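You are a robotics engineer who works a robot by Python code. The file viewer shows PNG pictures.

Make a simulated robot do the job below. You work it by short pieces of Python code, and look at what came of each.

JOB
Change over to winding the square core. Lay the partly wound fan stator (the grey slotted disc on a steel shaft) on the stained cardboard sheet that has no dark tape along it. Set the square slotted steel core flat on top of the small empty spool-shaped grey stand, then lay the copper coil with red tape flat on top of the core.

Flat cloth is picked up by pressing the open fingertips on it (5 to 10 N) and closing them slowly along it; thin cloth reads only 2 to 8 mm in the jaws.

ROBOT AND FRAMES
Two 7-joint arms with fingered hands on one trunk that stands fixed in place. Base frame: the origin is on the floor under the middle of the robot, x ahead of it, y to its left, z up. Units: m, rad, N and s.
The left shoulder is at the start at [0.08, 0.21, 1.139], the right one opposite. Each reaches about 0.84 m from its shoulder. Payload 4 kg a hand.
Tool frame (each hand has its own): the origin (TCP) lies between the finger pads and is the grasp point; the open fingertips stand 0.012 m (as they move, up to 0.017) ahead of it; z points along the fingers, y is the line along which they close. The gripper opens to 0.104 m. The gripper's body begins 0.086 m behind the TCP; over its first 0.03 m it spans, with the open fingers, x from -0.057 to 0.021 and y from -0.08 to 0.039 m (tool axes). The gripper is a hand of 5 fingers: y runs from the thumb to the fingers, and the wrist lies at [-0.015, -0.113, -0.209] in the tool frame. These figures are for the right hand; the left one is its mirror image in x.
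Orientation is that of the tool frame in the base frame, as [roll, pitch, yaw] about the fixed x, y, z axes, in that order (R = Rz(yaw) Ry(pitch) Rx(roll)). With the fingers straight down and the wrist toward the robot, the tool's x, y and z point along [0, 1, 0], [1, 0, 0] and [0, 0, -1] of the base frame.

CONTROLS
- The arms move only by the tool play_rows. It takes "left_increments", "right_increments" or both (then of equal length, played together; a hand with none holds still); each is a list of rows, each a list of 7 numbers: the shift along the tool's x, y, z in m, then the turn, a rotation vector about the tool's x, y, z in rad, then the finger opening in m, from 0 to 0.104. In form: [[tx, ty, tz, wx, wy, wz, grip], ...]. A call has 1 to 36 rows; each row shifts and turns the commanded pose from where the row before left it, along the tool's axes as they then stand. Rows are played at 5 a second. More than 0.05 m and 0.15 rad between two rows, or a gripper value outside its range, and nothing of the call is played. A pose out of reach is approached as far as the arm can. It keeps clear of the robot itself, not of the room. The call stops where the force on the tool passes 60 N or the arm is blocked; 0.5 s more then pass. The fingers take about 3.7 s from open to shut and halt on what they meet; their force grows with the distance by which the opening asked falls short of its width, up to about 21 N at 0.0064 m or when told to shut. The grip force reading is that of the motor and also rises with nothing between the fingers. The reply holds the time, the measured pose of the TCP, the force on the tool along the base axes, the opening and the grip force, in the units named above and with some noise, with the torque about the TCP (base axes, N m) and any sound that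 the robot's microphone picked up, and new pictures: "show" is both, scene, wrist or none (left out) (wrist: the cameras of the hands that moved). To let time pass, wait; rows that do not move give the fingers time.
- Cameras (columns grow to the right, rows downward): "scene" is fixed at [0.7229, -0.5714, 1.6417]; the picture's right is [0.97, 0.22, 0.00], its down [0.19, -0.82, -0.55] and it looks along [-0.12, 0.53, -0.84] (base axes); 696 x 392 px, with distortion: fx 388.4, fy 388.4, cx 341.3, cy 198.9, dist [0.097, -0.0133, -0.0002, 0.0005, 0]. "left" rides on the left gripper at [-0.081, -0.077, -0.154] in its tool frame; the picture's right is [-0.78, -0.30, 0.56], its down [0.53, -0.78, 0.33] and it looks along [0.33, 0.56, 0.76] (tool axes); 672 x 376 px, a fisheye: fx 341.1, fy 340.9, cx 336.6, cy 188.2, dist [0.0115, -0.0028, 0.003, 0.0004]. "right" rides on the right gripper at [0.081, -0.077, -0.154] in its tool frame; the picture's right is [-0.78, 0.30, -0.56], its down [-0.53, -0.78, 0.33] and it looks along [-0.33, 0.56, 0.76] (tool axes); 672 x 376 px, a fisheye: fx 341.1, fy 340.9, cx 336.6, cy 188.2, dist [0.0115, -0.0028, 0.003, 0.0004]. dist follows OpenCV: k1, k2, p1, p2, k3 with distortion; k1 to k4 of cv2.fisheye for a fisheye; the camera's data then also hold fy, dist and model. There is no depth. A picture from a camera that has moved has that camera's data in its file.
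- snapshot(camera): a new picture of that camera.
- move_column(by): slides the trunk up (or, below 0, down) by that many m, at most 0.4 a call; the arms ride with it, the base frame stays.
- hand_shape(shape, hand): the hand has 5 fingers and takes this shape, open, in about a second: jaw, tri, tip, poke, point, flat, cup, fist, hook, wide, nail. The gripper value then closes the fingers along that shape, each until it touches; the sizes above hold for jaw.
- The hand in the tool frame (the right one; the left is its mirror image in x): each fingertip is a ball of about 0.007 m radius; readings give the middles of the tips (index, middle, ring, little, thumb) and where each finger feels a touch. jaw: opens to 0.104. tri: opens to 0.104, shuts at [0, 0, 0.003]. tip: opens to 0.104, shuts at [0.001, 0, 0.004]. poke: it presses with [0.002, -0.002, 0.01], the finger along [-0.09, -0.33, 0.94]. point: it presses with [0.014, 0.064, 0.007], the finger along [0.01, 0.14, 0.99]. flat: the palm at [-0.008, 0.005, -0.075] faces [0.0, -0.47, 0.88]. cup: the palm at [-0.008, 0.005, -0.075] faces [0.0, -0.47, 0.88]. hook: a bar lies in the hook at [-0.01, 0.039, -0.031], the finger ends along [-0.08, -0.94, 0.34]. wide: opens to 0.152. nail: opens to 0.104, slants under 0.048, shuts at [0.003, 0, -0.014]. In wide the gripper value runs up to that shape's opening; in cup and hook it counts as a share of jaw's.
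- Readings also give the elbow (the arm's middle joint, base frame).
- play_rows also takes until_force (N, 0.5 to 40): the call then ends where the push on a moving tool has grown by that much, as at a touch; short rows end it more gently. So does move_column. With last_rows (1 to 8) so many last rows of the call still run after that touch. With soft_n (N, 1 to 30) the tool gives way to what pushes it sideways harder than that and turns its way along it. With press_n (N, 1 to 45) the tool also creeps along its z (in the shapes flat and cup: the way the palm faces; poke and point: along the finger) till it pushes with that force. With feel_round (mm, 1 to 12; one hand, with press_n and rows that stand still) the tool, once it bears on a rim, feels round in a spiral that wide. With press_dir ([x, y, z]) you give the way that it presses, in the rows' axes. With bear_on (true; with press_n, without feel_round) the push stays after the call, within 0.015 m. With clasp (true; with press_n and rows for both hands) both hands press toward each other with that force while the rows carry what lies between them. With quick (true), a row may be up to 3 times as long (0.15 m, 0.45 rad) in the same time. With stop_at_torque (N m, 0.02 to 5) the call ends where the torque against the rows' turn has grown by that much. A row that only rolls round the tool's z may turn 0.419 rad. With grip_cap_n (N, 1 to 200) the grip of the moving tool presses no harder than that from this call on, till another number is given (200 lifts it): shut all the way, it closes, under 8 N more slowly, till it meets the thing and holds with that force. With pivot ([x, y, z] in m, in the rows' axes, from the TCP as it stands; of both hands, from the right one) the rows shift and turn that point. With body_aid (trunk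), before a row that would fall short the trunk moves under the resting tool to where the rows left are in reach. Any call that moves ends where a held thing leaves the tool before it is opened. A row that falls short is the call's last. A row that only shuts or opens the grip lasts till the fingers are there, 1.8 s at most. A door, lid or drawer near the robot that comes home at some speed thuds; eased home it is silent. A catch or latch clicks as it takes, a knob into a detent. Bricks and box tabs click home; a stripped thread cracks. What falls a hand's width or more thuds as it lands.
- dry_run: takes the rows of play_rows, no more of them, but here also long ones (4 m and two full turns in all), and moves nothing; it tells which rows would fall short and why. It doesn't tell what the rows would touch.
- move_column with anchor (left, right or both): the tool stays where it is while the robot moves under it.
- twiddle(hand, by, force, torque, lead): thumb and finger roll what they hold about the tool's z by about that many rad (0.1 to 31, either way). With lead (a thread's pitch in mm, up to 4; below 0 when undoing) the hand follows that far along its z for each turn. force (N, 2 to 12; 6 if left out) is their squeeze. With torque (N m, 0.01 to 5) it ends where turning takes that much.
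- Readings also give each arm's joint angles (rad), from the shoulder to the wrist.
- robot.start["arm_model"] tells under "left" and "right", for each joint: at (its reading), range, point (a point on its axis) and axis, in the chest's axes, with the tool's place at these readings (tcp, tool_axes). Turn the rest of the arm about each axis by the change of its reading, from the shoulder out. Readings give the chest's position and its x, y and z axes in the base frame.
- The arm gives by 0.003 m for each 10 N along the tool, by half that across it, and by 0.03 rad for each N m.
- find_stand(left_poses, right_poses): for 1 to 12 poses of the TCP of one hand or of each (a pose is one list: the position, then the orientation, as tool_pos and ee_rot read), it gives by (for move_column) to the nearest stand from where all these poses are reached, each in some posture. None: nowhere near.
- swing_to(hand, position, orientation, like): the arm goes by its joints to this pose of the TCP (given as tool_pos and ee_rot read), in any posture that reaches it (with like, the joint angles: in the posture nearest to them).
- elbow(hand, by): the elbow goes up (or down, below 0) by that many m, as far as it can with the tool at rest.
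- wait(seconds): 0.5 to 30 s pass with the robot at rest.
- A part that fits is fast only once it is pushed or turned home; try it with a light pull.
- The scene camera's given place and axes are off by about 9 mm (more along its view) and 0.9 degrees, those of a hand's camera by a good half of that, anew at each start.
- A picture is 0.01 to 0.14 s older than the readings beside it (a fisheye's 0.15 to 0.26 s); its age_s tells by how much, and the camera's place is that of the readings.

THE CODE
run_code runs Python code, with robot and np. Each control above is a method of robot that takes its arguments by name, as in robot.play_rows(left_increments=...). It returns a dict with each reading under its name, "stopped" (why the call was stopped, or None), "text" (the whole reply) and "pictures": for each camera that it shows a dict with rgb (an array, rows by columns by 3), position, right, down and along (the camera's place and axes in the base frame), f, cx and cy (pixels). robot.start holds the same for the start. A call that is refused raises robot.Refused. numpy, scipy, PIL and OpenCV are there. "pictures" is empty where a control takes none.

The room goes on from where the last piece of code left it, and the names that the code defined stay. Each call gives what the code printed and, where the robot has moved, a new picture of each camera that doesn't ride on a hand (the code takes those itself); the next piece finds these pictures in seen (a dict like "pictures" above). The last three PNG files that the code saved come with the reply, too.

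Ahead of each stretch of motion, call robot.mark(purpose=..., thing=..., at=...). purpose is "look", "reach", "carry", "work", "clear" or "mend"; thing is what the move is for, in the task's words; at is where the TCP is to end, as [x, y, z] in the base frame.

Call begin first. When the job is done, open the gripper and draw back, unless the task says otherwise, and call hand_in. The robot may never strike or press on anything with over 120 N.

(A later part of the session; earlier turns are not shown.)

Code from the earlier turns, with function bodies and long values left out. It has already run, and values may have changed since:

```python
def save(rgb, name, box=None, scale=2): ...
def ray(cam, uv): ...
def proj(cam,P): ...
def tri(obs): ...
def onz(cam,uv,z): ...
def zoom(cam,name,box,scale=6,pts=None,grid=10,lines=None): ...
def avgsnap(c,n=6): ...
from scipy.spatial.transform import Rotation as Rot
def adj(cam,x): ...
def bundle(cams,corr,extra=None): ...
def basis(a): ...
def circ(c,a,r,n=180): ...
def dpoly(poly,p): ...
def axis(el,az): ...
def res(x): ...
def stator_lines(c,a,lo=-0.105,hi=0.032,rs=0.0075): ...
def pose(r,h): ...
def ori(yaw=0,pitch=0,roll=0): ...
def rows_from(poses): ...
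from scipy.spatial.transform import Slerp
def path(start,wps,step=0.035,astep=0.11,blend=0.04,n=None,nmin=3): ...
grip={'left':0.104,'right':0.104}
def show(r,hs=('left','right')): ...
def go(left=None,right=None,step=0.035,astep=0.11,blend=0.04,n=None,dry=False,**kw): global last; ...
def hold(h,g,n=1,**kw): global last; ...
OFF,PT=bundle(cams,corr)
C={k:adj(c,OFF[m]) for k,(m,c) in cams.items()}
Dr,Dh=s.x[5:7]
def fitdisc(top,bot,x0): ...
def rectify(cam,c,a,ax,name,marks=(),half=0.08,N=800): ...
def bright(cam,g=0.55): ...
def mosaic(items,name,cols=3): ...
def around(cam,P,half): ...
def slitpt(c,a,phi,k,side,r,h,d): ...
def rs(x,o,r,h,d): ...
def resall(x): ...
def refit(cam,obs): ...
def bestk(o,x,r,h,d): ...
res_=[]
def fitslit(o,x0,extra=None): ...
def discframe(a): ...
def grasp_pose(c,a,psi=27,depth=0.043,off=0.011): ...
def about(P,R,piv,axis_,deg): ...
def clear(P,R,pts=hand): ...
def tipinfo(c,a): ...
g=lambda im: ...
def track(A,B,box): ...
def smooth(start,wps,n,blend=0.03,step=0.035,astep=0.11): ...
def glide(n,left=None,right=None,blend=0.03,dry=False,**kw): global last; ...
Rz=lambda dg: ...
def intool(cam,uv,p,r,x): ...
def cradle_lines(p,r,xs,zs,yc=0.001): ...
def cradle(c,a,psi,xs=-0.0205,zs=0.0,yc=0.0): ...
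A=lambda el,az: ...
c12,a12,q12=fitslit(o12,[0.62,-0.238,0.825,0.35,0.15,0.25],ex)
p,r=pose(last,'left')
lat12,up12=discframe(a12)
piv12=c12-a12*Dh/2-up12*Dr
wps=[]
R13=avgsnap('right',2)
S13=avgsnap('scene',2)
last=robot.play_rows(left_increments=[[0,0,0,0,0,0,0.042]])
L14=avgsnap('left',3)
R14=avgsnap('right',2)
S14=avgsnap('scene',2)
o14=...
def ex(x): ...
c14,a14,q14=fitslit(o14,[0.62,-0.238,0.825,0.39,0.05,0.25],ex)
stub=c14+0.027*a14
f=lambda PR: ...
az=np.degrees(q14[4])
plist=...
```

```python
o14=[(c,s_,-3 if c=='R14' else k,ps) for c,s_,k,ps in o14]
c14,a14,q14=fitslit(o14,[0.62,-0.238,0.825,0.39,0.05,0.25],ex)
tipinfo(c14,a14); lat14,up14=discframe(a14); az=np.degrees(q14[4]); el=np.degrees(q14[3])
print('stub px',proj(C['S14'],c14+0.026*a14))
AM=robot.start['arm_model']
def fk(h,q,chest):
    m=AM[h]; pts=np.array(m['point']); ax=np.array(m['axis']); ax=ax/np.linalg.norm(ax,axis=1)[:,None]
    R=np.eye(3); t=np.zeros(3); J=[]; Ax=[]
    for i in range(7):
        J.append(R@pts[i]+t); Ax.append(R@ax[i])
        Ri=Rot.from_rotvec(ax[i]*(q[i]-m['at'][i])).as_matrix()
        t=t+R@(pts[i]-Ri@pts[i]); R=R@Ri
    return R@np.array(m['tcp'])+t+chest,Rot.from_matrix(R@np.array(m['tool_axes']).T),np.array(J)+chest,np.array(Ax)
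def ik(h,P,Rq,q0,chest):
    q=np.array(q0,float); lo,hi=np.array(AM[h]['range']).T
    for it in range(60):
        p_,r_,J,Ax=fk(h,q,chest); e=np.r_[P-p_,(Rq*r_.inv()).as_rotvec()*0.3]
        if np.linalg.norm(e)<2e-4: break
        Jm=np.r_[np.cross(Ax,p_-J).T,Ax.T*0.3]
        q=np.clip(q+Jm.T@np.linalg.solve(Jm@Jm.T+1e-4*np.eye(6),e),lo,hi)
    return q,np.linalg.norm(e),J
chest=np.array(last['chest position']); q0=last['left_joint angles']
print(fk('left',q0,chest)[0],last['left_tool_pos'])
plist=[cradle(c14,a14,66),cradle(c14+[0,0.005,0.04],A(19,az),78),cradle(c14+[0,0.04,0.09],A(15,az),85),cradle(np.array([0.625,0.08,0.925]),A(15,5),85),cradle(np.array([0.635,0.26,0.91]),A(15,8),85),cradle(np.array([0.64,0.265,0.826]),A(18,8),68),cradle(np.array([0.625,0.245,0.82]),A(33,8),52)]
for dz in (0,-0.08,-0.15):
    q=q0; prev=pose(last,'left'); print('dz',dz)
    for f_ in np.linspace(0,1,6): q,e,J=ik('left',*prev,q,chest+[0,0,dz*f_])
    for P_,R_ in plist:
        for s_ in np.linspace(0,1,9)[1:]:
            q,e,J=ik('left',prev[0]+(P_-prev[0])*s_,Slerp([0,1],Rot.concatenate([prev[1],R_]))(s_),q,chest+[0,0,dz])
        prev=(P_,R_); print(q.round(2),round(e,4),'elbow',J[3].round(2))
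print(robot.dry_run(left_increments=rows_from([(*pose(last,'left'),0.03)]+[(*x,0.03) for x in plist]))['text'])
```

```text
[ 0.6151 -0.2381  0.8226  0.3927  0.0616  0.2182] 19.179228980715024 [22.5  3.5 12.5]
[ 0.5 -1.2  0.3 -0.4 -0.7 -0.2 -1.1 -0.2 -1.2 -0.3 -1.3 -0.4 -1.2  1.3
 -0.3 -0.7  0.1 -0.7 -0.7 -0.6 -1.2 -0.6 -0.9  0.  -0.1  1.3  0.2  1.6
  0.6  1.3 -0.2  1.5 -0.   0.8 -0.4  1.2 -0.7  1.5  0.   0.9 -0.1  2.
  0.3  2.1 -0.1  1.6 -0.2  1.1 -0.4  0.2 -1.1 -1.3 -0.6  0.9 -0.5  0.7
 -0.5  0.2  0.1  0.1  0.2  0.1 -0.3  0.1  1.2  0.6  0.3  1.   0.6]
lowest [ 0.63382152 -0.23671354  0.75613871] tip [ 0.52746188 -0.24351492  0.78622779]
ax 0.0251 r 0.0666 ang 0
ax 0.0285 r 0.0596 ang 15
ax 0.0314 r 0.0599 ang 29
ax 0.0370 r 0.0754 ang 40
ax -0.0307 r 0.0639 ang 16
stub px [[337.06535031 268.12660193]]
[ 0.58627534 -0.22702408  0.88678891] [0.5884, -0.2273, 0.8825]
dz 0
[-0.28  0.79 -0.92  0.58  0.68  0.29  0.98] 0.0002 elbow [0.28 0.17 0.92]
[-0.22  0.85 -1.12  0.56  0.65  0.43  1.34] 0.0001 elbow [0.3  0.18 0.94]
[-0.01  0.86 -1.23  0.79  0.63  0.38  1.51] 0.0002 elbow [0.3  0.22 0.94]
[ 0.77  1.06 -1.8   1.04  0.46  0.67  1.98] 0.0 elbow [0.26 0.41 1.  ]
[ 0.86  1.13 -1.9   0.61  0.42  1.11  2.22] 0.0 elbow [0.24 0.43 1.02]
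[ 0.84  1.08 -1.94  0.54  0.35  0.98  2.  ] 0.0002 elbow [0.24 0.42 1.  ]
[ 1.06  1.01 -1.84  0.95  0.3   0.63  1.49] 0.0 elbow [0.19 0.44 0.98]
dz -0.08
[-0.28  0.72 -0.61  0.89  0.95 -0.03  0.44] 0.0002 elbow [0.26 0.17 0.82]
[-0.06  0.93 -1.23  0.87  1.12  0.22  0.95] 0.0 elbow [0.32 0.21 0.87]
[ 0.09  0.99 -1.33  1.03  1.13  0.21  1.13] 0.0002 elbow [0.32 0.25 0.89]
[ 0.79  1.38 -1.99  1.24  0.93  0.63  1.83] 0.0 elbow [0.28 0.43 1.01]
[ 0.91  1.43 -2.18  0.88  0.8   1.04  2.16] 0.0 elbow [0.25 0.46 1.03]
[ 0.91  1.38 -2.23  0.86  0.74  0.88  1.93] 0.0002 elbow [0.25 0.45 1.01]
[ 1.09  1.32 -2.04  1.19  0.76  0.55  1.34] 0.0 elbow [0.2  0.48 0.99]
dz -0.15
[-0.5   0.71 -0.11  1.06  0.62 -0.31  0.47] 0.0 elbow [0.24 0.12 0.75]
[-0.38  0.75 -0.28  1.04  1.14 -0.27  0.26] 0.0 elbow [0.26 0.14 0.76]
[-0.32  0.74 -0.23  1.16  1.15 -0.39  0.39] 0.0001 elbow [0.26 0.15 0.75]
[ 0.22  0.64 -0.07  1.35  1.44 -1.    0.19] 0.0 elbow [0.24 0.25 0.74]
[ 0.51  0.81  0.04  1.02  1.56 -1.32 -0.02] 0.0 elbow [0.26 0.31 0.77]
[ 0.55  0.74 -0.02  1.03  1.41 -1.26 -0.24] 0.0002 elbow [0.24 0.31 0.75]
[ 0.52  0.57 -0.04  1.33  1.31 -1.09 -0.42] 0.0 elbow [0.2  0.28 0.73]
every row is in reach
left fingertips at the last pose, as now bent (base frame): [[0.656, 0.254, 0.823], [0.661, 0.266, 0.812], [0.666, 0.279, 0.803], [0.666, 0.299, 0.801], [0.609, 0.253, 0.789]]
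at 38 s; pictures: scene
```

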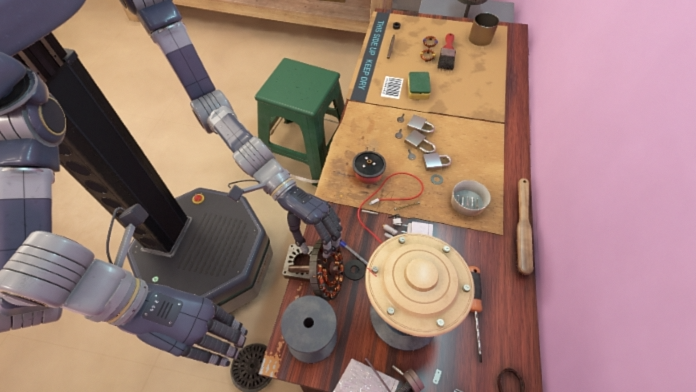

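```python
wps=[(*cradle(c14,a14,42,-0.003,0.055),0.044),(*cradle(c14,a14,60,-0.020,0.038),0.044),(*cradle(c14,a14,68,-0.023,0.022),0.044),(*cradle(c14,a14,68,-0.023,0.006),0.044)]
glide(14,left=wps,blend=0.01,dry=True)
robot.mark(purpose='reach',thing='partly wound fan stator',at=wps[-1][0].tolist())
glide(14,left=wps,blend=0.01)
print('target',wps[-1][0].round(4),wps[-1][1].as_euler('xyz').round(3))
L15=avgsnap('left',3); R15=avgsnap('right',2); S15=avgsnap('scene',3)
C['S15']=adj(S15,OFF['scene']); C['R15']=dict(C['R1'],rgb=R15['rgb']); C['L15']=adj(L15,OFF['left'])
p,r=pose(last,'left'); tips=[p+r.apply(t) for t in last['left_fingertips']]
print('axis in tool',r.inv().apply(c14-p).round(4),r.inv().apply(a14).round(3))
ln=stator_lines(c14,a14,-0.0975,0.026)
zoom(C['S15'],'a.png',(260,190,370,310),8,lines=ln,pts=tips)
zoom(bright(C['L15'],0.7),'b.png',(170,60,560,376),4,lines=ln,pts=tips)
zoom(bright(C['R15'],0.8),'c.png',(20,0,210,180),6,lines=ln,pts=tips)
```

```text
{'left_increments': (np.float64(0.012), np.float64(0.101))} every row is in reach
left fingertips at the last pose, as now bent (base frame): [[0.646, -0.229, 0.819], [0.652, -0.222, 0.804], [0.657, -0.213, 0.791], [0.661, -0.194, 0.784], [0.594, -0.228, 0.792]]
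t 41.0 stopped None
left_tool_pos: [0.6214, -0.2232, 0.8035]
left_ee_rot: [2.315, 1.028, 0.882]
left_force: [0.6, -0.7, -0.2]
left_wrist_torque: [0.0, 0.01, 0.0]
left_finger_gap: 0.0445
left_gripper_force: 0.0
left_shape: jaw
left_fingertips: [[-0.0067, 0.029, 0.0038], [0.0111, 0.0287, 0.0035], [0.0273, 0.0286, 0.0004], [0.0416, 0.0304, -0.0122], [0.0004, -0.0302, 0.0019]]
left_joint angles: [-0.244, 0.791, -1.005, 0.59, 0.71, 0.333, 1.023]
left_elbow: [0.287, 0.1758, 0.9199]
left joints allow a turn about the tool's z of: [0.349, -0.175]
chest position: [0.002, -0.0022, 1.1383]
target [ 0.6215 -0.2235  0.805 ] [2.306 1.029 0.874]
axis in tool [-0.0244  0.0006  0.0057] [-0.002  1.    -0.002]
at 41 s; pictures: scene, a.png, b.png, c.png
```

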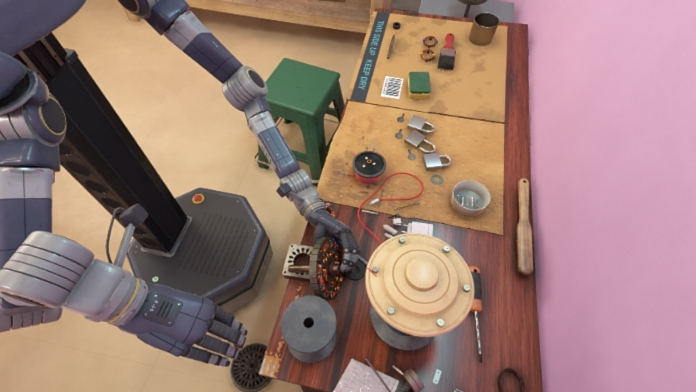

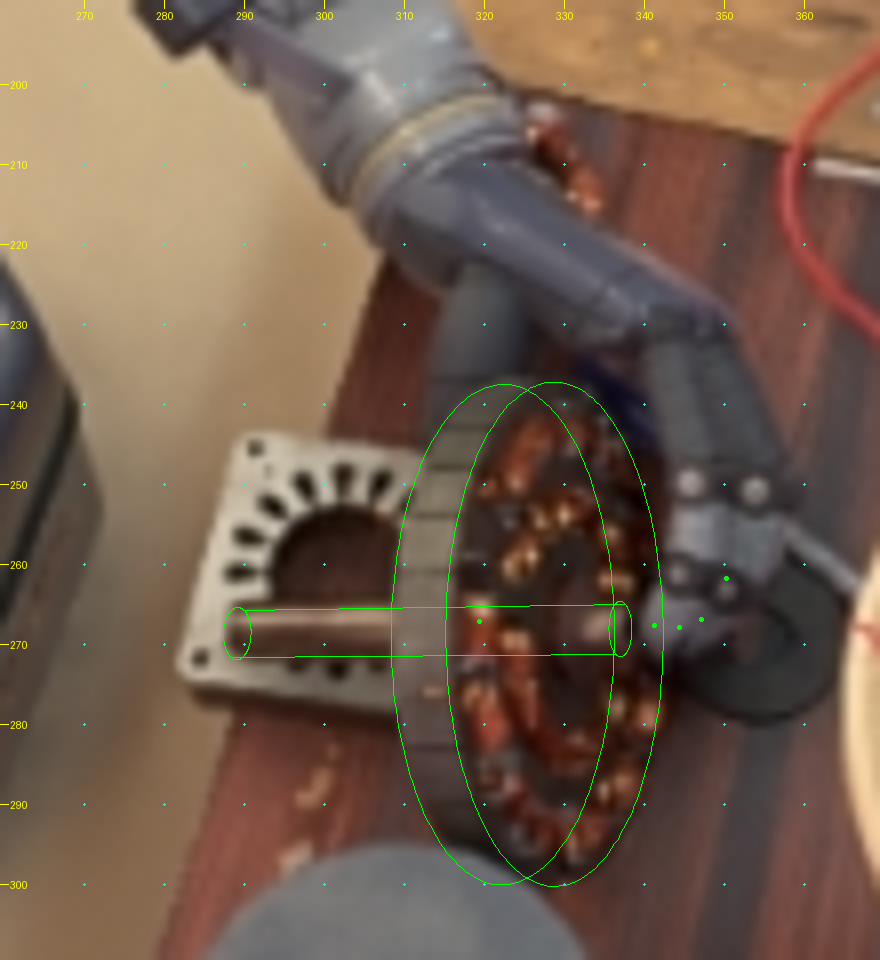

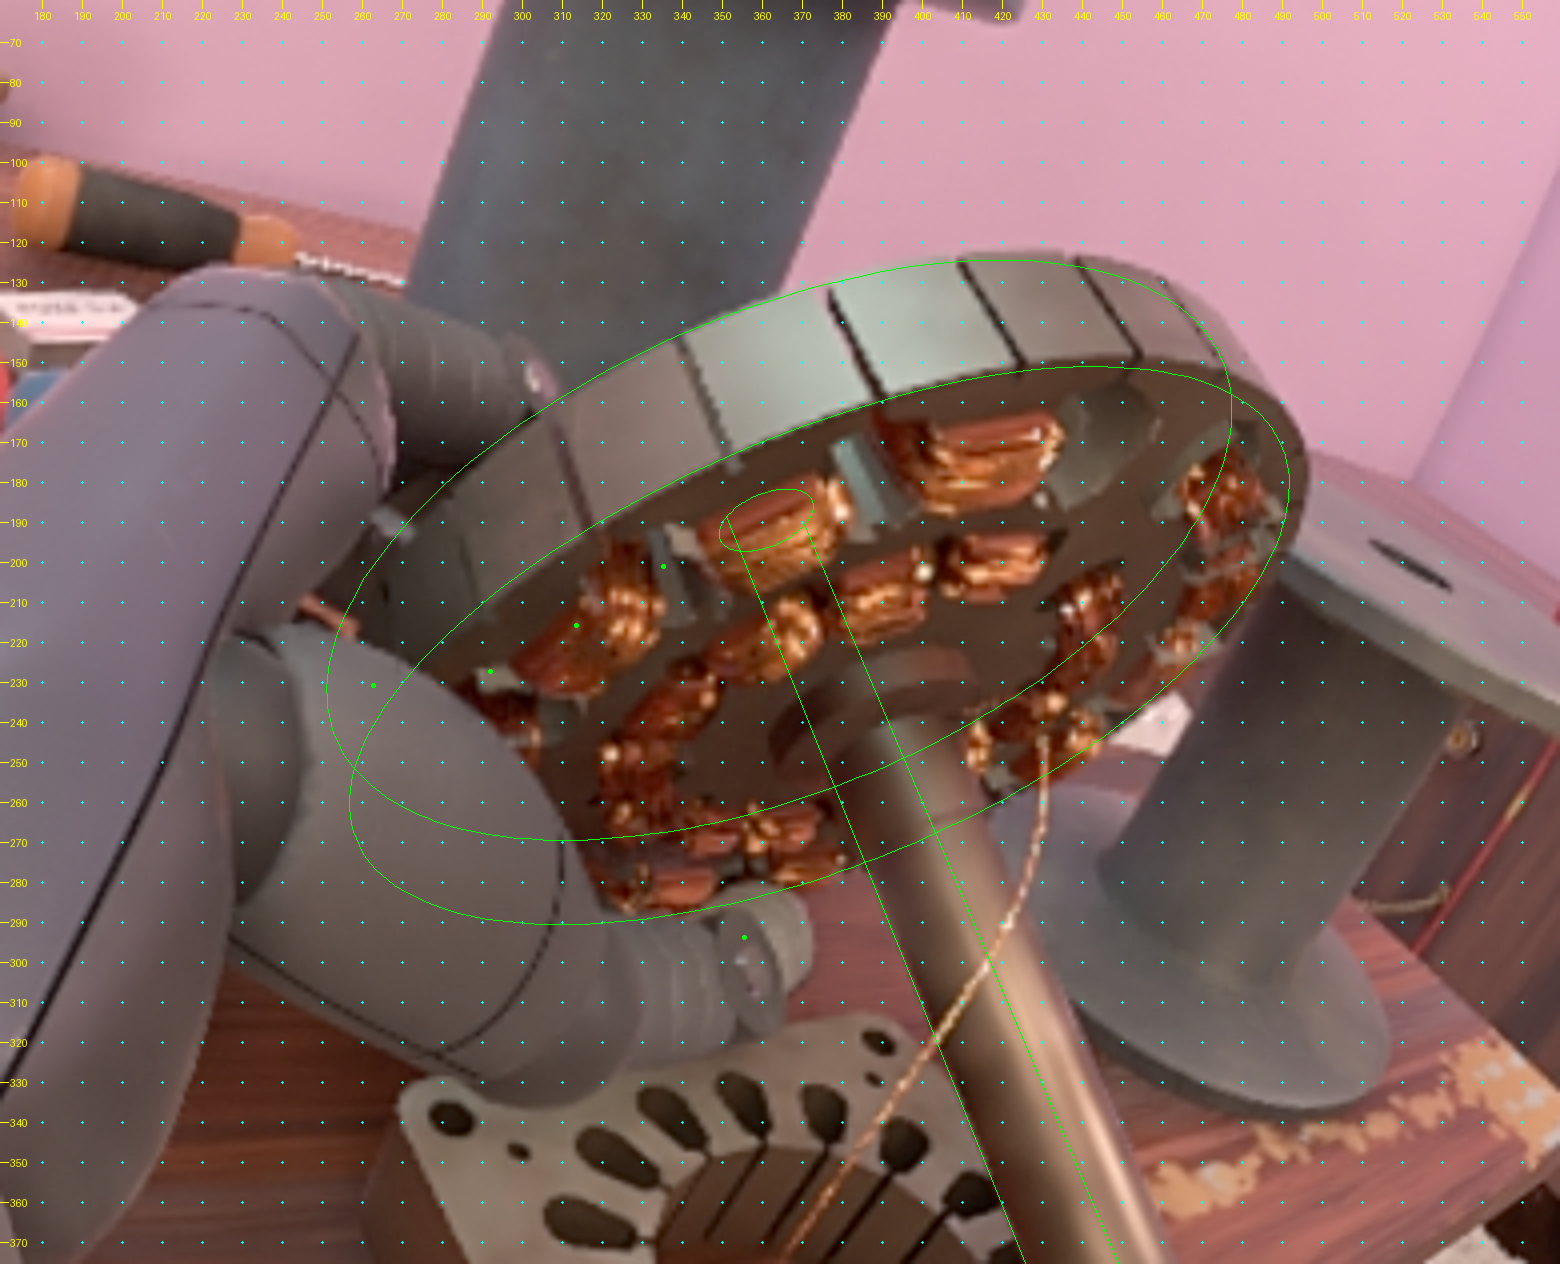

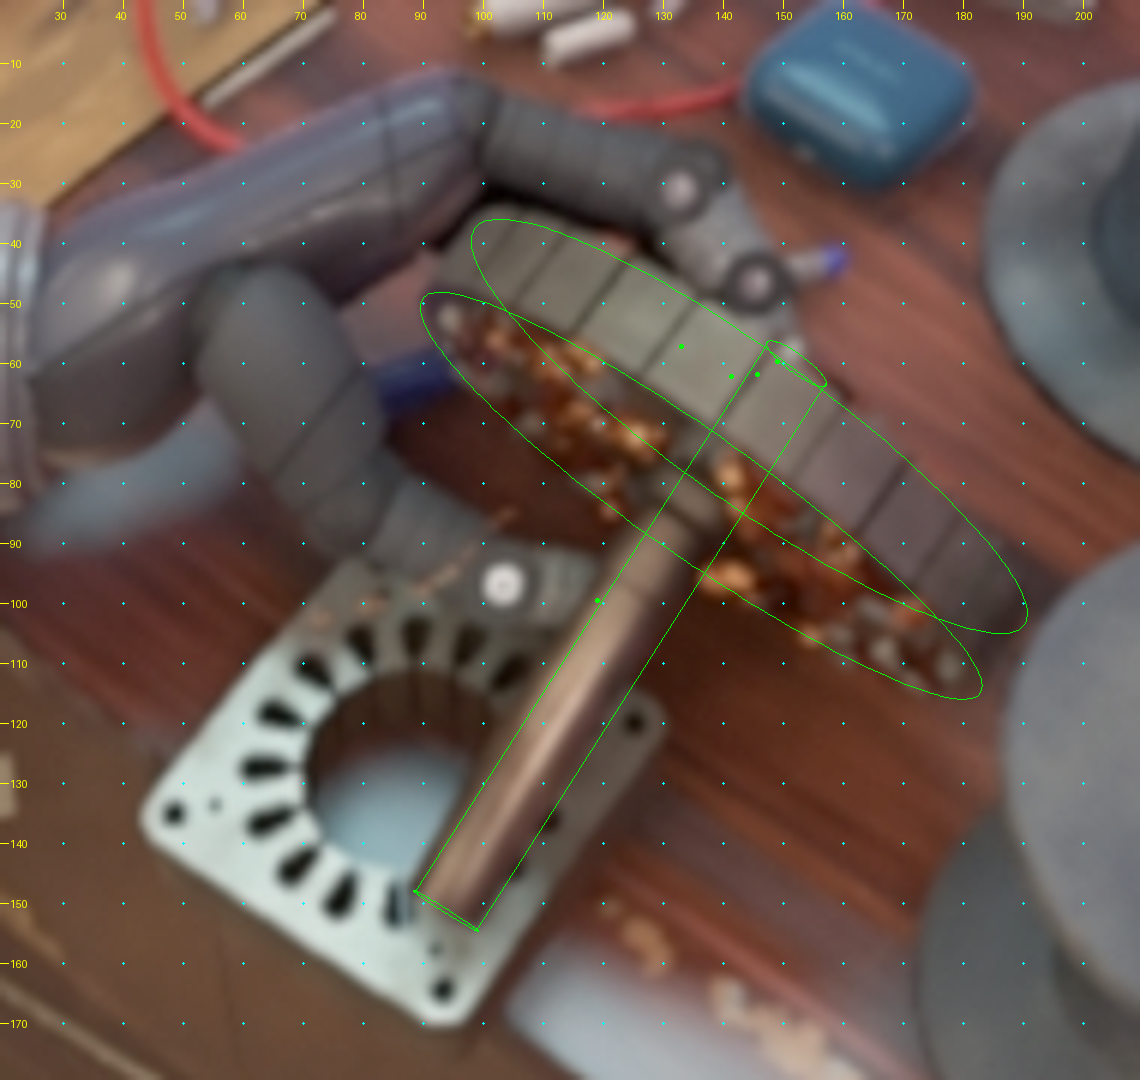

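```python
p,r=pose(last,'left')
for n,a,b in (('idxDIP',(344.3,261),(145.3,46.5)),('idxPIP',(345.8,249.8),(133,30.7))):
    P,e=tri([(C['S15'],a),(C['R15'],b)]); print(n,r.inv().apply(P-p).round(4),e)
print('thumb cap px',proj(C['R15'],p+r.apply([-0.0079,-0.040,-0.0155])),'seen (103.3,96.7)')
o15=[('L15',1,-7,[(283,187),(303,163),(338,143),(376,131),(409,124.5),(438,123.5)]),('L15',-1,-7,[(293,214),(318,193),(353,174),(390,159),(425,153),(455,149)])]
def shaftres(x,cam,edges,rad=0.0075):
    a=axis(x[3],x[4]); out=[]
    for uv in edges:
        o,d_=ray(C[cam],uv); n=np.cross(d_,a); n/=np.linalg.norm(n); out.append((abs((x[:3]-o)@n)-rad)/0.0005)
    return out
edges=[(390,270),(413,262),(408,315),(436,310),(430,372),(459,368)]
def exL(x):
    a=axis(x[3],x[4]); B=proj(C['L15'],circ(x[:3]-a*Dh/2,a,Dr)); return np.r_[shaftres(x,'L15',edges),[dpoly(B,np.array(q)) for q in [(497,180),(488,205),(470,225)]]]
cL,aL,qL=fitslit(o15,q14,exL); print('L only',r.inv().apply(cL-p).round(4),r.inv().apply(aL).round(3))
def exSR(x):
    a=axis(x[3],x[4]); tip=x[:3]-0.0975*a; return np.r_[2*(proj(C['R14'],tip)[0]-(94,151.3)),2*(proj(C['S14'],tip)[0]-(288.6,268.4))]
cS,aS,qS=fitslit([o for o in o14 if o[0]!='L14'],q14,exSR); print('S+R',r.inv().apply(cS-p).round(4),r.inv().apply(aS).round(3))
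# stub size from the start pictures
q=res_[0]; a0=axis(q[3],q[4])
for cam,uvs in (('L0',[(574.5,64.3),(581.3,60.3),(578.5,71.5),(586,67.5)]),('R0',[(227,112),(235.5,117.5),(222.5,118.5),(231,124)])):
    for uv in uvs:
        o,d_=ray(C[cam],uv); n=np.cross(d_,a0); n/=np.linalg.norm(n); t=np.linalg.lstsq(np.array([a0,-d_,n]).T,o-q[:3],rcond=None)[0]; print(cam,uv,'axial %.4f off %.4f'%(t[0],t[2]))
```

```text
idxDIP [-0.0109  0.0379 -0.0106] [0.0, 0.0]
idxPIP [-0.0142  0.0427 -0.0352] [0.0001, 0.0001]
thumb cap px [[103.9674193   98.22427069]] seen (103.3,96.7)
[ 0.6143 -0.2412  0.8248  0.3938  0.0618  0.217 ] 19.027085619985698 [22.6  3.5 12.4]
[ 0.5 -3.3  5.3  0.1  2.   1.7 -1.1 -0.  -0.5 -0.9 -0.8 -0.6 -1.3  0.1
  0.7  0.6 -0.1  0.6  0.1  0.8  0.4 -1.9 -0.2 -0.1 -2.4 -1.9 -2.1 -0.
 -1.4 -1.3  0.4  0.3  0.3]
lowest [ 0.63312901 -0.23983214  0.75836605] tip [ 0.52673838 -0.24664851  0.78834198]
L only [-0.0278  0.0005  0.0076] [-0.003  1.    -0.003]
[ 0.6148 -0.2391  0.8239  0.3815  0.0581  0.1995] 4.12219569176114 [21.9  3.3 11.4]
[ 0.2  0.1  0.3  0.3  0.6 -0.1 -0.1 -0.   0.1 -0.5 -0.3  0.  -0.4  0.5
  0.4 -0.1  0.1  0.8  0.5  0.7  0.1  0.2  0.  -0.3 -0.1 -1.  -0.7 -2.2
 -0.4  0.5 -0.3  0.2 -0.4 -0.4 -0.1 -0.4 -0.1 -0.3 -0.2 -0.   0.2  0.3]
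lowest [ 0.6328205  -0.23832308  0.75721098] tip [ 0.52675331 -0.24426937  0.78849003]
S+R [-0.026   0.0007  0.0062] [0.007 1.    0.005]
L0 (574.5, 64.3) axial 0.0282 off -0.0051
L0 (581.3, 60.3) axial 0.0280 off 0.0053
L0 (578.5, 71.5) axial 0.0182 off -0.0055
L0 (586, 67.5) axial 0.0176 off 0.0057
R0 (227, 112) axial 0.0269 off -0.0065
R0 (235.5, 117.5) axial 0.0276 off 0.0052
R0 (222.5, 118.5) axial 0.0179 off -0.0063
R0 (231, 124) axial 0.0186 off 0.0054
at 41 s; pictures: none, as the robot has not moved
```

```python
p,r=pose(last,'left'); dlt=np.array([-0.0068,0.0,0.006])
robot.mark(purpose='reach',thing='partly wound fan stator',at=(p+r.apply(dlt)).tolist())
rows=[[*map(float,dlt*w),0,0,0,g_] for w,g_ in ((0.35,0.041),(0.45,0.038),(0.2,0.035))]+[[0,0,0,0,0,0,0]]*2
last=robot.play_rows(left_increments=rows); grip['left']=0.0; show(last,('left',))
L16=avgsnap('left',3); R16=avgsnap('right',2); S16=avgsnap('scene',3)
C['S16']=adj(S16,OFF['scene']); C['R16']=dict(C['R1'],rgb=R16['rgb']); C['L16']=adj(L16,OFF['left'])
p,r=pose(last,'left'); tips=[p+r.apply(t) for t in last['left_fingertips']]
print('axis in tool',r.inv().apply(cL-p).round(4),r.inv().apply(cS-p).round(4))
ln=stator_lines(cL,aL,-0.0975,0.028)
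zoom(C['S16'],'a.png',(260,190,370,310),8,pts=tips)
zoom(bright(C['L16'],0.7),'b.png',(170,60,560,376),4,lines=ln,pts=tips)
zoom(bright(C['R16'],0.8),'c.png',(20,0,210,180),6,pts=tips)
```

```text
t 43.1 stopped None
left_tool_pos: [0.621, -0.2326, 0.8086]
left_ee_rot: [2.313, 1.024, 0.88]
left_force: [0.7, 0.1, 0.5]
left_mean force: [0.87, 0.35, 0.15]
left_wrist_torque: [0.04, -0.13, -0.05]
left_finger_gap: 0.0226
left_gripper_force: 21.0
left_shape: jaw
left_fingertips: [[-0.0062, 0.0173, 0.0046], [0.0114, 0.0193, 0.0031], [0.028, 0.019, 0.0003], [0.0418, 0.0189, -0.0131], [-0.0003, -0.0179, 0.0037]]
left_touch: [[-0.0067, 0.0139, 0.0036], [0.0112, 0.0142, 0.0033], [0.0282, 0.013, 0.0005], [0.0403, 0.014, -0.0114], [0.0003, -0.0135, 0.0029]]
left_joint angles: [-0.271, 0.798, -0.977, 0.585, 0.719, 0.325, 0.997]
left_elbow: [0.2842, 0.1722, 0.9197]
left joints allow a turn about the tool's z of: [0.349, -0.175]
chest position: [0.0021, -0.0023, 1.1382]
axis in tool [-0.0195 -0.0004  0.0009] [-0.0177 -0.0002 -0.0006]
at 43 s; pictures: scene, a.png, b.png, c.png
```

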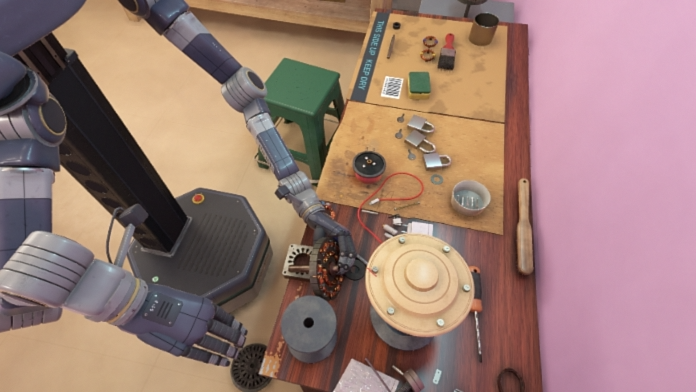

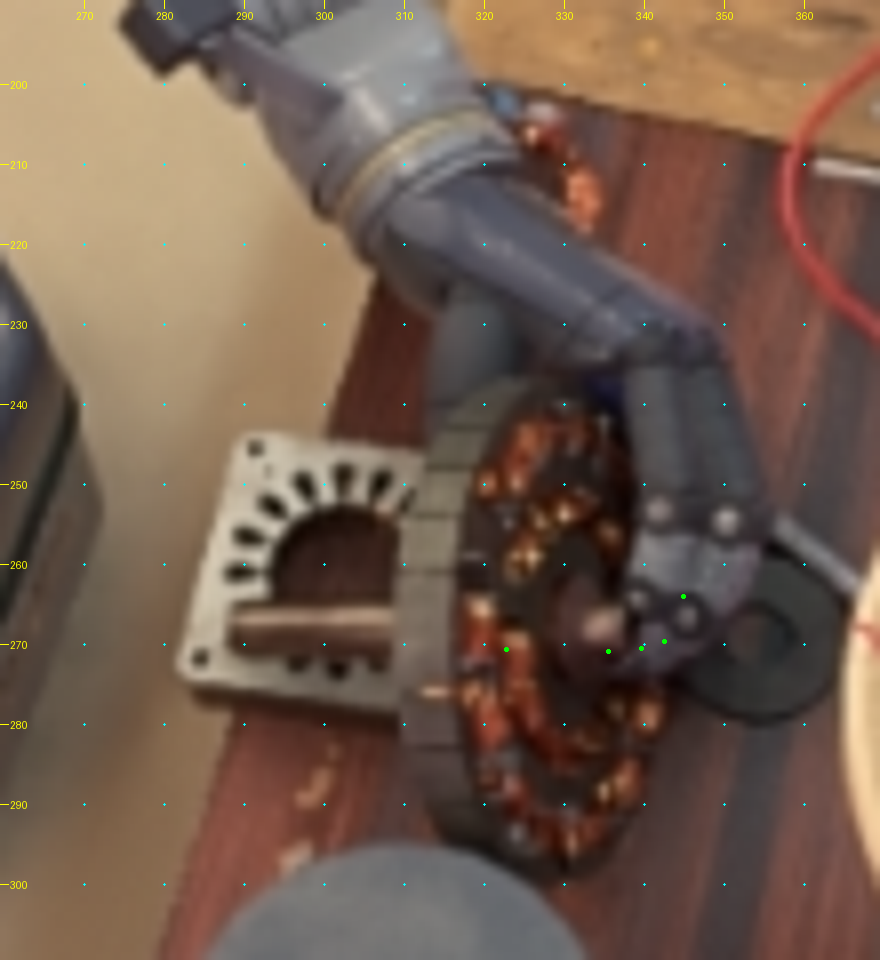

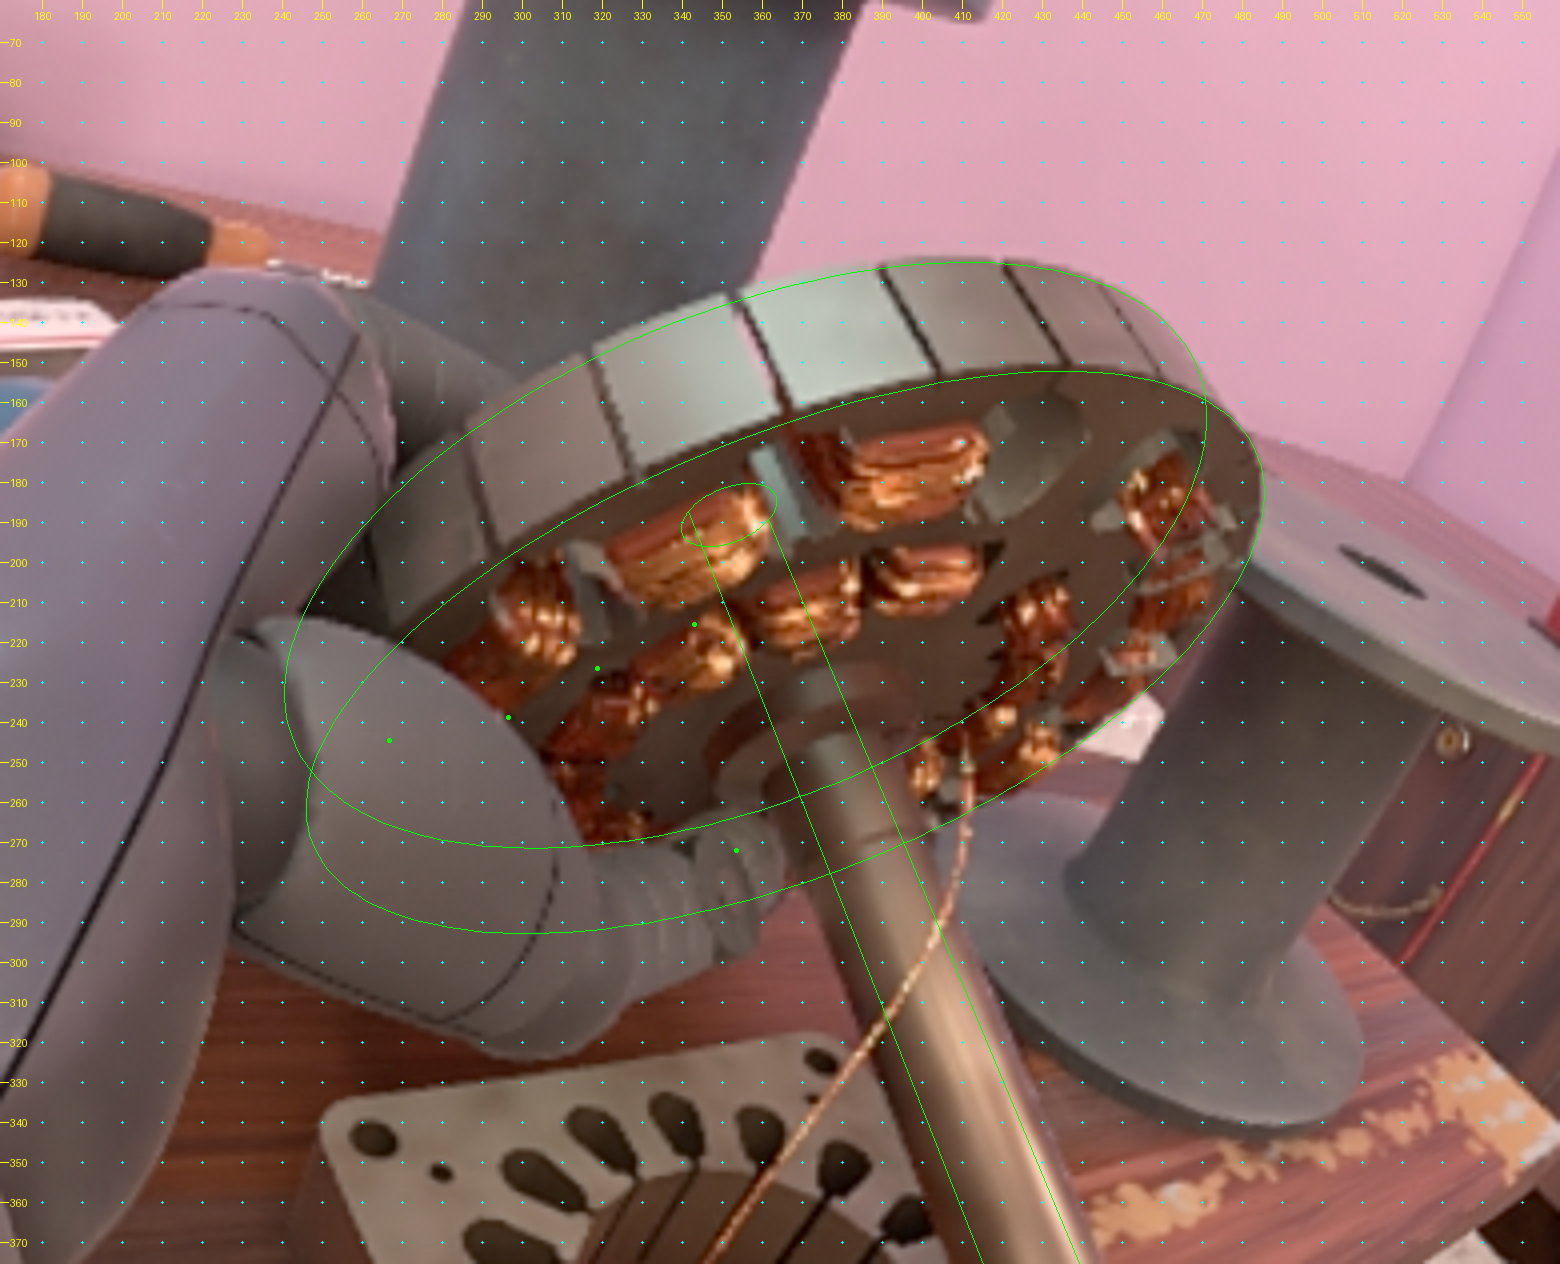

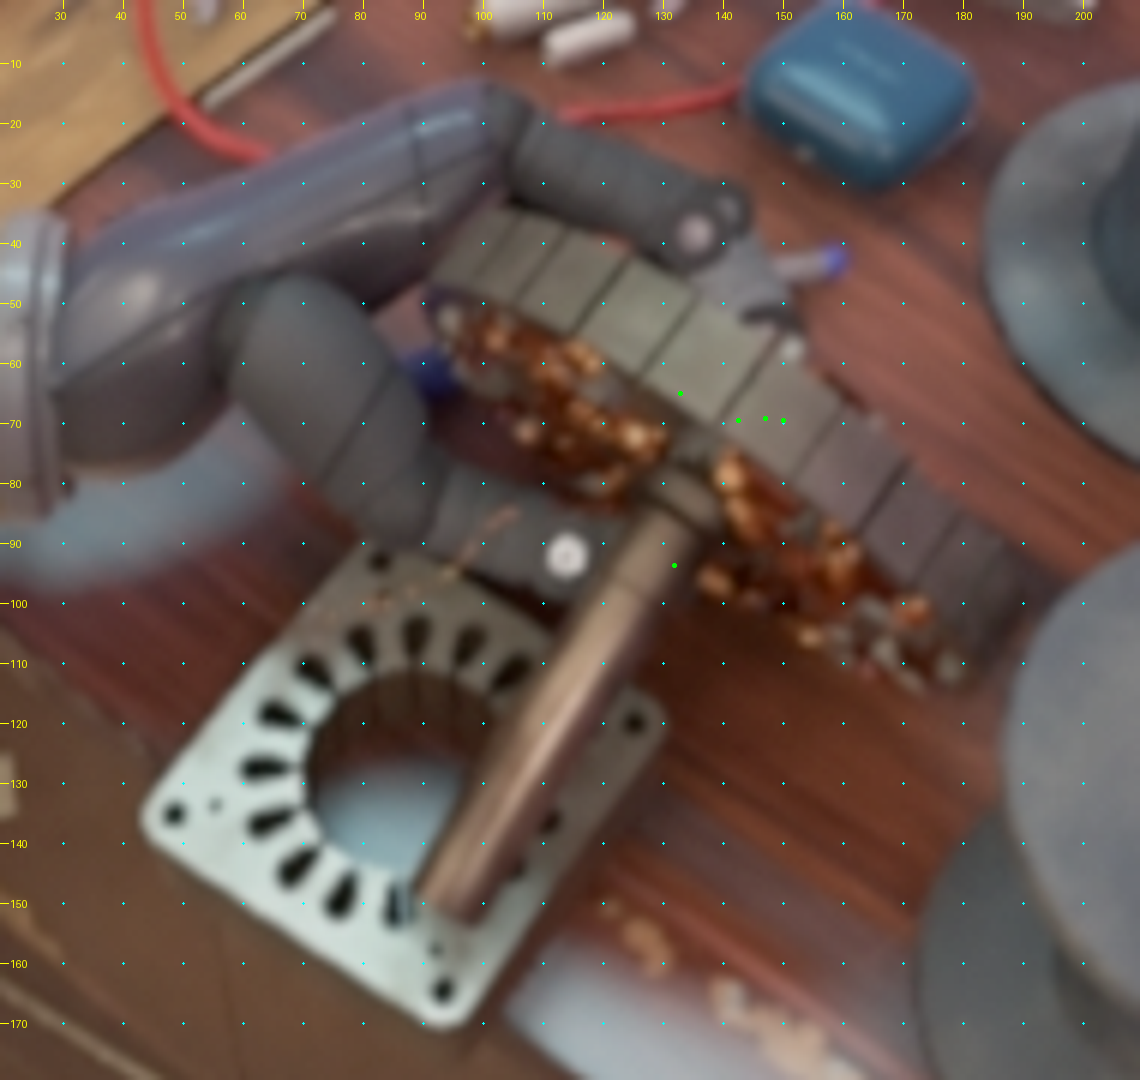

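```python
p,r=pose(last,'left')
XS,ZS=-0.0195,0.0005
cc=p+r.apply([XS,0,ZS]); aa=r.apply([0,1,0]); el=np.degrees(np.arcsin(aa[2])); az=np.degrees(np.arctan2(aa[1],aa[0])); print(cc,el,az)
wps=[(*cradle(cc+[0,0.001,0.010],A(el-0.5,az),70,XS,ZS),0.0),(*cradle(cc+[0.001,0.008,0.027],A(el-2.5,az),76,XS,ZS),0.0)]
for P_,R_,_ in wps: print('wrist',(P_+R_.apply([0.015,-0.113,-0.209])).round(3))
robot.mark(purpose='carry',thing='partly wound fan stator',at=[0.64,0.27,0.81])
glide(7,left=wps,blend=0.005)
L17=avgsnap('left',3); R17=avgsnap('right',2); S17=avgsnap('scene',2)
C['S17']=adj(S17,OFF['scene']); C['R17']=dict(C['R1'],rgb=R17['rgb']); C['L17']=adj(L17,OFF['left'])
box=(300,160,470,250); print(track(L16['rgb'],L17['rgb'],box))
p,r=pose(last,'left'); tips=[p+r.apply(t) for t in last['left_fingertips']]
ln=stator_lines(p+r.apply([XS,0,ZS]),r.apply([0,1,0]),-0.0975,0.028)
zoom(C['S17'],'a.png',(260,190,370,310),8,pts=tips,lines=ln)
zoom(bright(C['L17'],0.7),'b.png',(170,60,560,376),3,lines=ln,pts=tips)
zoom(bright(C['R17'],0.8),'c.png',(20,0,210,180),5,pts=tips,lines=ln)
```

```text
[ 0.61463994 -0.24087187  0.82508107] 22.53177015065609 3.385148331241777
wrist [ 0.483 -0.039  0.829]
wrist [ 0.491 -0.028  0.83 ]
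t 45.7 stopped None
left_tool_pos: [0.6208, -0.2269, 0.8351]
left_ee_rot: [2.168, 1.157, 0.7]
left_force: [0.2, -0.3, -15.8]
left_wrist_torque: [0.11, -0.13, 0.03]
left_finger_gap: 0.0201
left_gripper_force: 21.1
left_shape: jaw
left_fingertips: [[-0.005, 0.016, 0.003], [0.0114, 0.0182, 0.0031], [0.0269, 0.0178, 0.0003], [0.0432, 0.0182, -0.0131], [0.0002, -0.02, 0.0039]]
left_touch: [[-0.0082, 0.0147, 0.0033], [0.0109, 0.0129, 0.0049], [0.0291, 0.0128, -0.0006], [0.0425, 0.0132, -0.012], [-0.0002, -0.015, 0.0029]]
left_joint angles: [-0.201, 0.833, -1.115, 0.607, 0.689, 0.403, 1.253]
left_elbow: [0.2915, 0.1823, 0.9314]
left joints allow a turn about the tool's z of: [0.349, -0.349]
chest position: [0.0061, -0.001, 1.1385]
[11.11 -6.44]
at 46 s; pictures: scene, a.png, b.png, c.png
```

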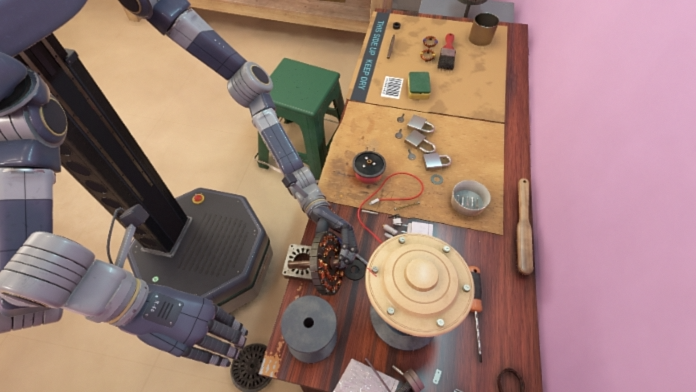

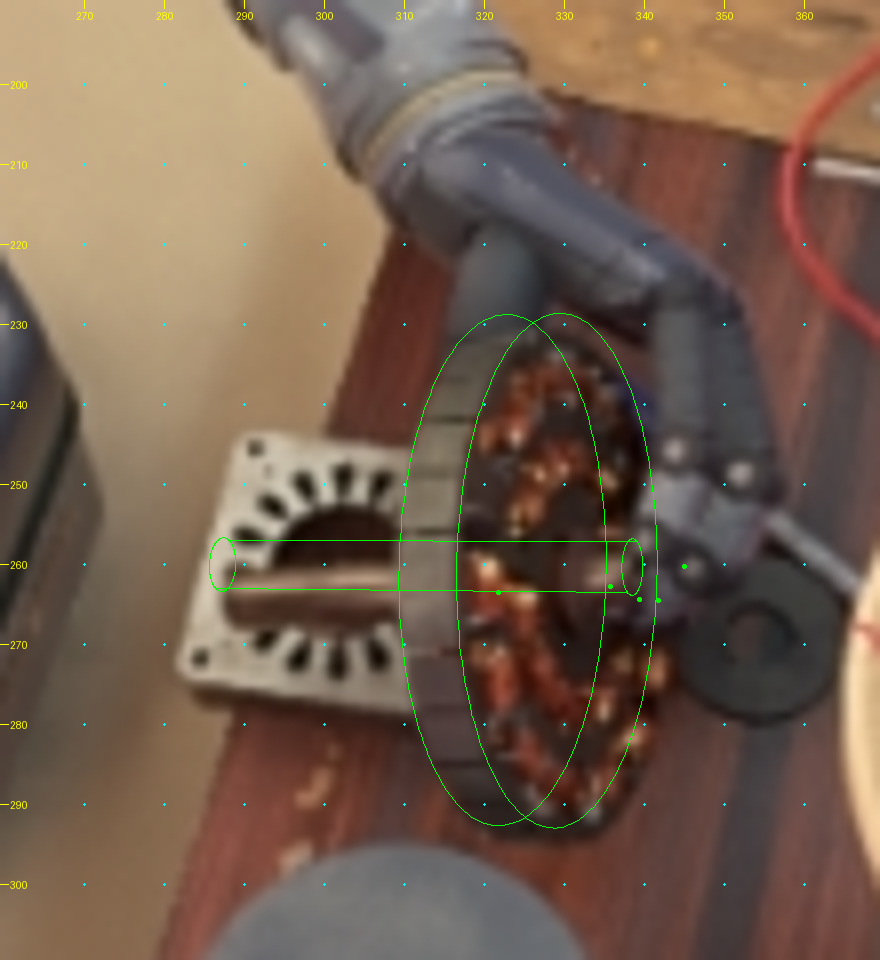

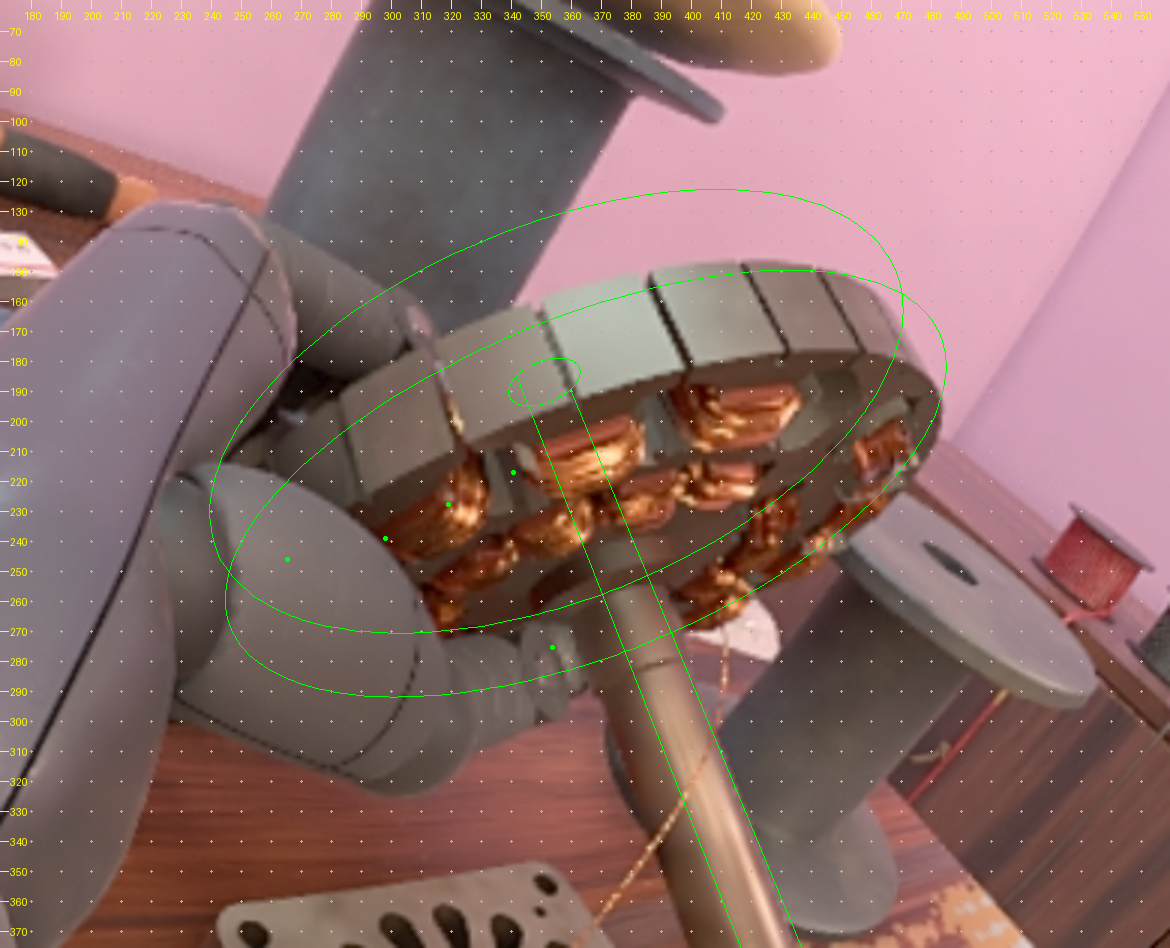

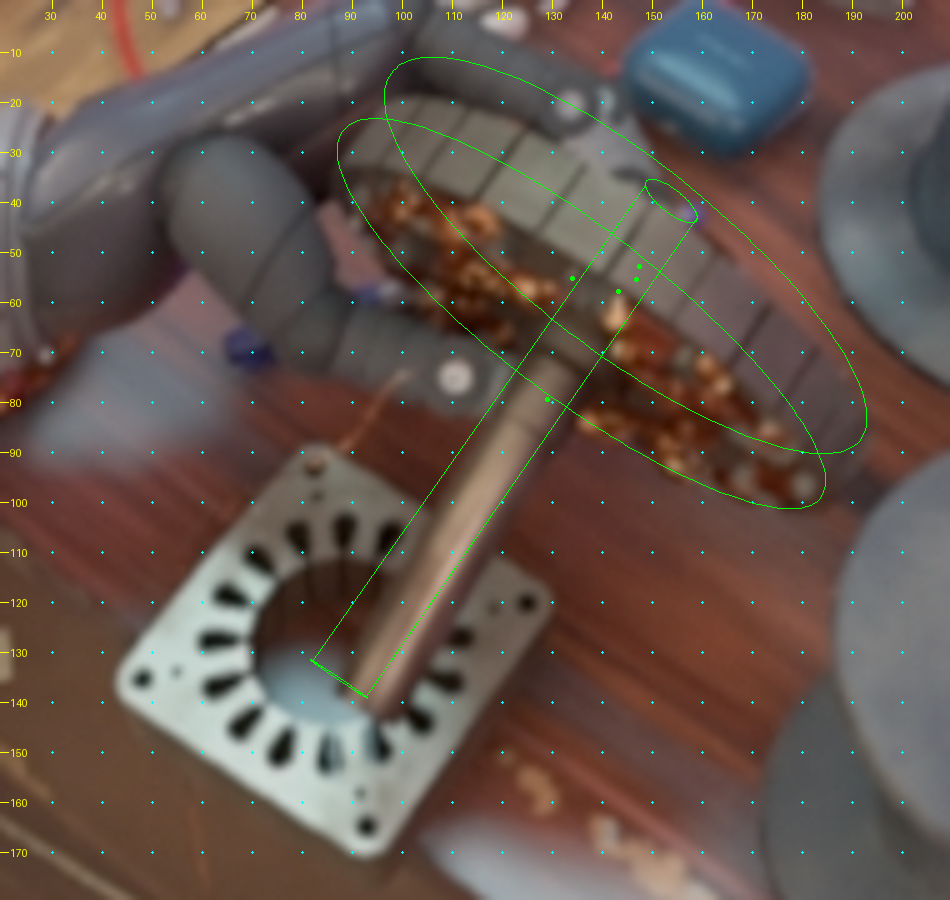

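```python
o17=[('L17',1,-7,[(281,192),(312,174),(348.5,160),(385,149.5),(416,147.5),(442,152)]),('L17',-1,-7,[(292,225),(324,208),(362,193),(398.5,182),(431,177),(456.5,177)]),
('R17',-1,-3,[(105,34),(115,39),(126.5,46),(139,54)]),('R17',1,-3,[(114,21),(124,25),(136.5,32),(149,40.5)]),('S17',-1,-2,[(312.5,242),(310.3,248.3),(309,255.7)])]
edges17=[(367,273),(393,265),(379,315),(409,310),(398,372),(430,368)]
def ex17(x):
    a=axis(x[3],x[4]); tip=x[:3]-0.0975*a
    return np.r_[2*(proj(C['R17'],tip)[0]-(92.5,139.5)),2*(proj(C['S17'],tip)[0]-(288,264))]
c17,a17,q17=fitslit(o17,[0.615,-0.234,0.845,0.44,0.09,0.2],ex17)
print('all',r.inv().apply(c17-p).round(4),r.inv().apply(a17).round(3))
cL,aL,qL=fitslit(o17[:2],q17,lambda x:shaftres(x,'L17',edges17,0.007)); print('L only',r.inv().apply(cL-p).round(4),r.inv().apply(aL).round(3))
L18=avgsnap('left',2); print(track(L17['rgb'],L18['rgb'],box))
```

```text
[ 0.6134 -0.235   0.8465  0.395   0.1062  0.2338] 33.53231927239627 [22.6  6.1 13.4]
[ 0.2 -0.4 -0.1 -0.2 -0.8 -1.  -1.  -0.1  0.  -1.8 -1.  -4.4 -2.   0.7
 -1.   0.2 -0.8 -0.3  0.9 -0.3  1.4 -0.7  0.8 -0.7 -1.5  2.6 -0.7  2.2
  0.3  1.8  1.1  2.  -0.6  2.   0.3  2.3  0.3  1.7  0.9  1.3 -2.3  0.6
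 -1.7  0.6 -1.3  0.3  0.4  7.2 -1.3  1.6]
lowest [ 0.63218103 -0.2327009   0.78008535] tip [ 0.52616479 -0.24425305  0.80993647]
all [-0.0148 -0.0037  0.0042] [-0.045  0.998 -0.054]
[ 0.6129 -0.2372  0.8456  0.3857  0.0735  0.2348] 11.572584518351771 [22.1  4.2 13.5]
[ 2.3 -0.1  1.2  0.4 -0.1 -0.  -0.8  1.1  0.2 -0.3 -0.5 -2.6 -0.7  0.
 -0.6 -0.3 -1.  -0.4  0.4  0.   1.   0.1  0.8  0.5 -0.2  1.8  2.2  0.9
  2.7  0.7]
lowest [ 0.63116838 -0.23592311  0.77906373] tip [ 0.52508936 -0.24369534  0.80989909]
L only [-0.0148 -0.0046  0.0065] [-0.043  0.999 -0.022]
[-0. -0.]
at 46 s; pictures: none, as the robot has not moved
```

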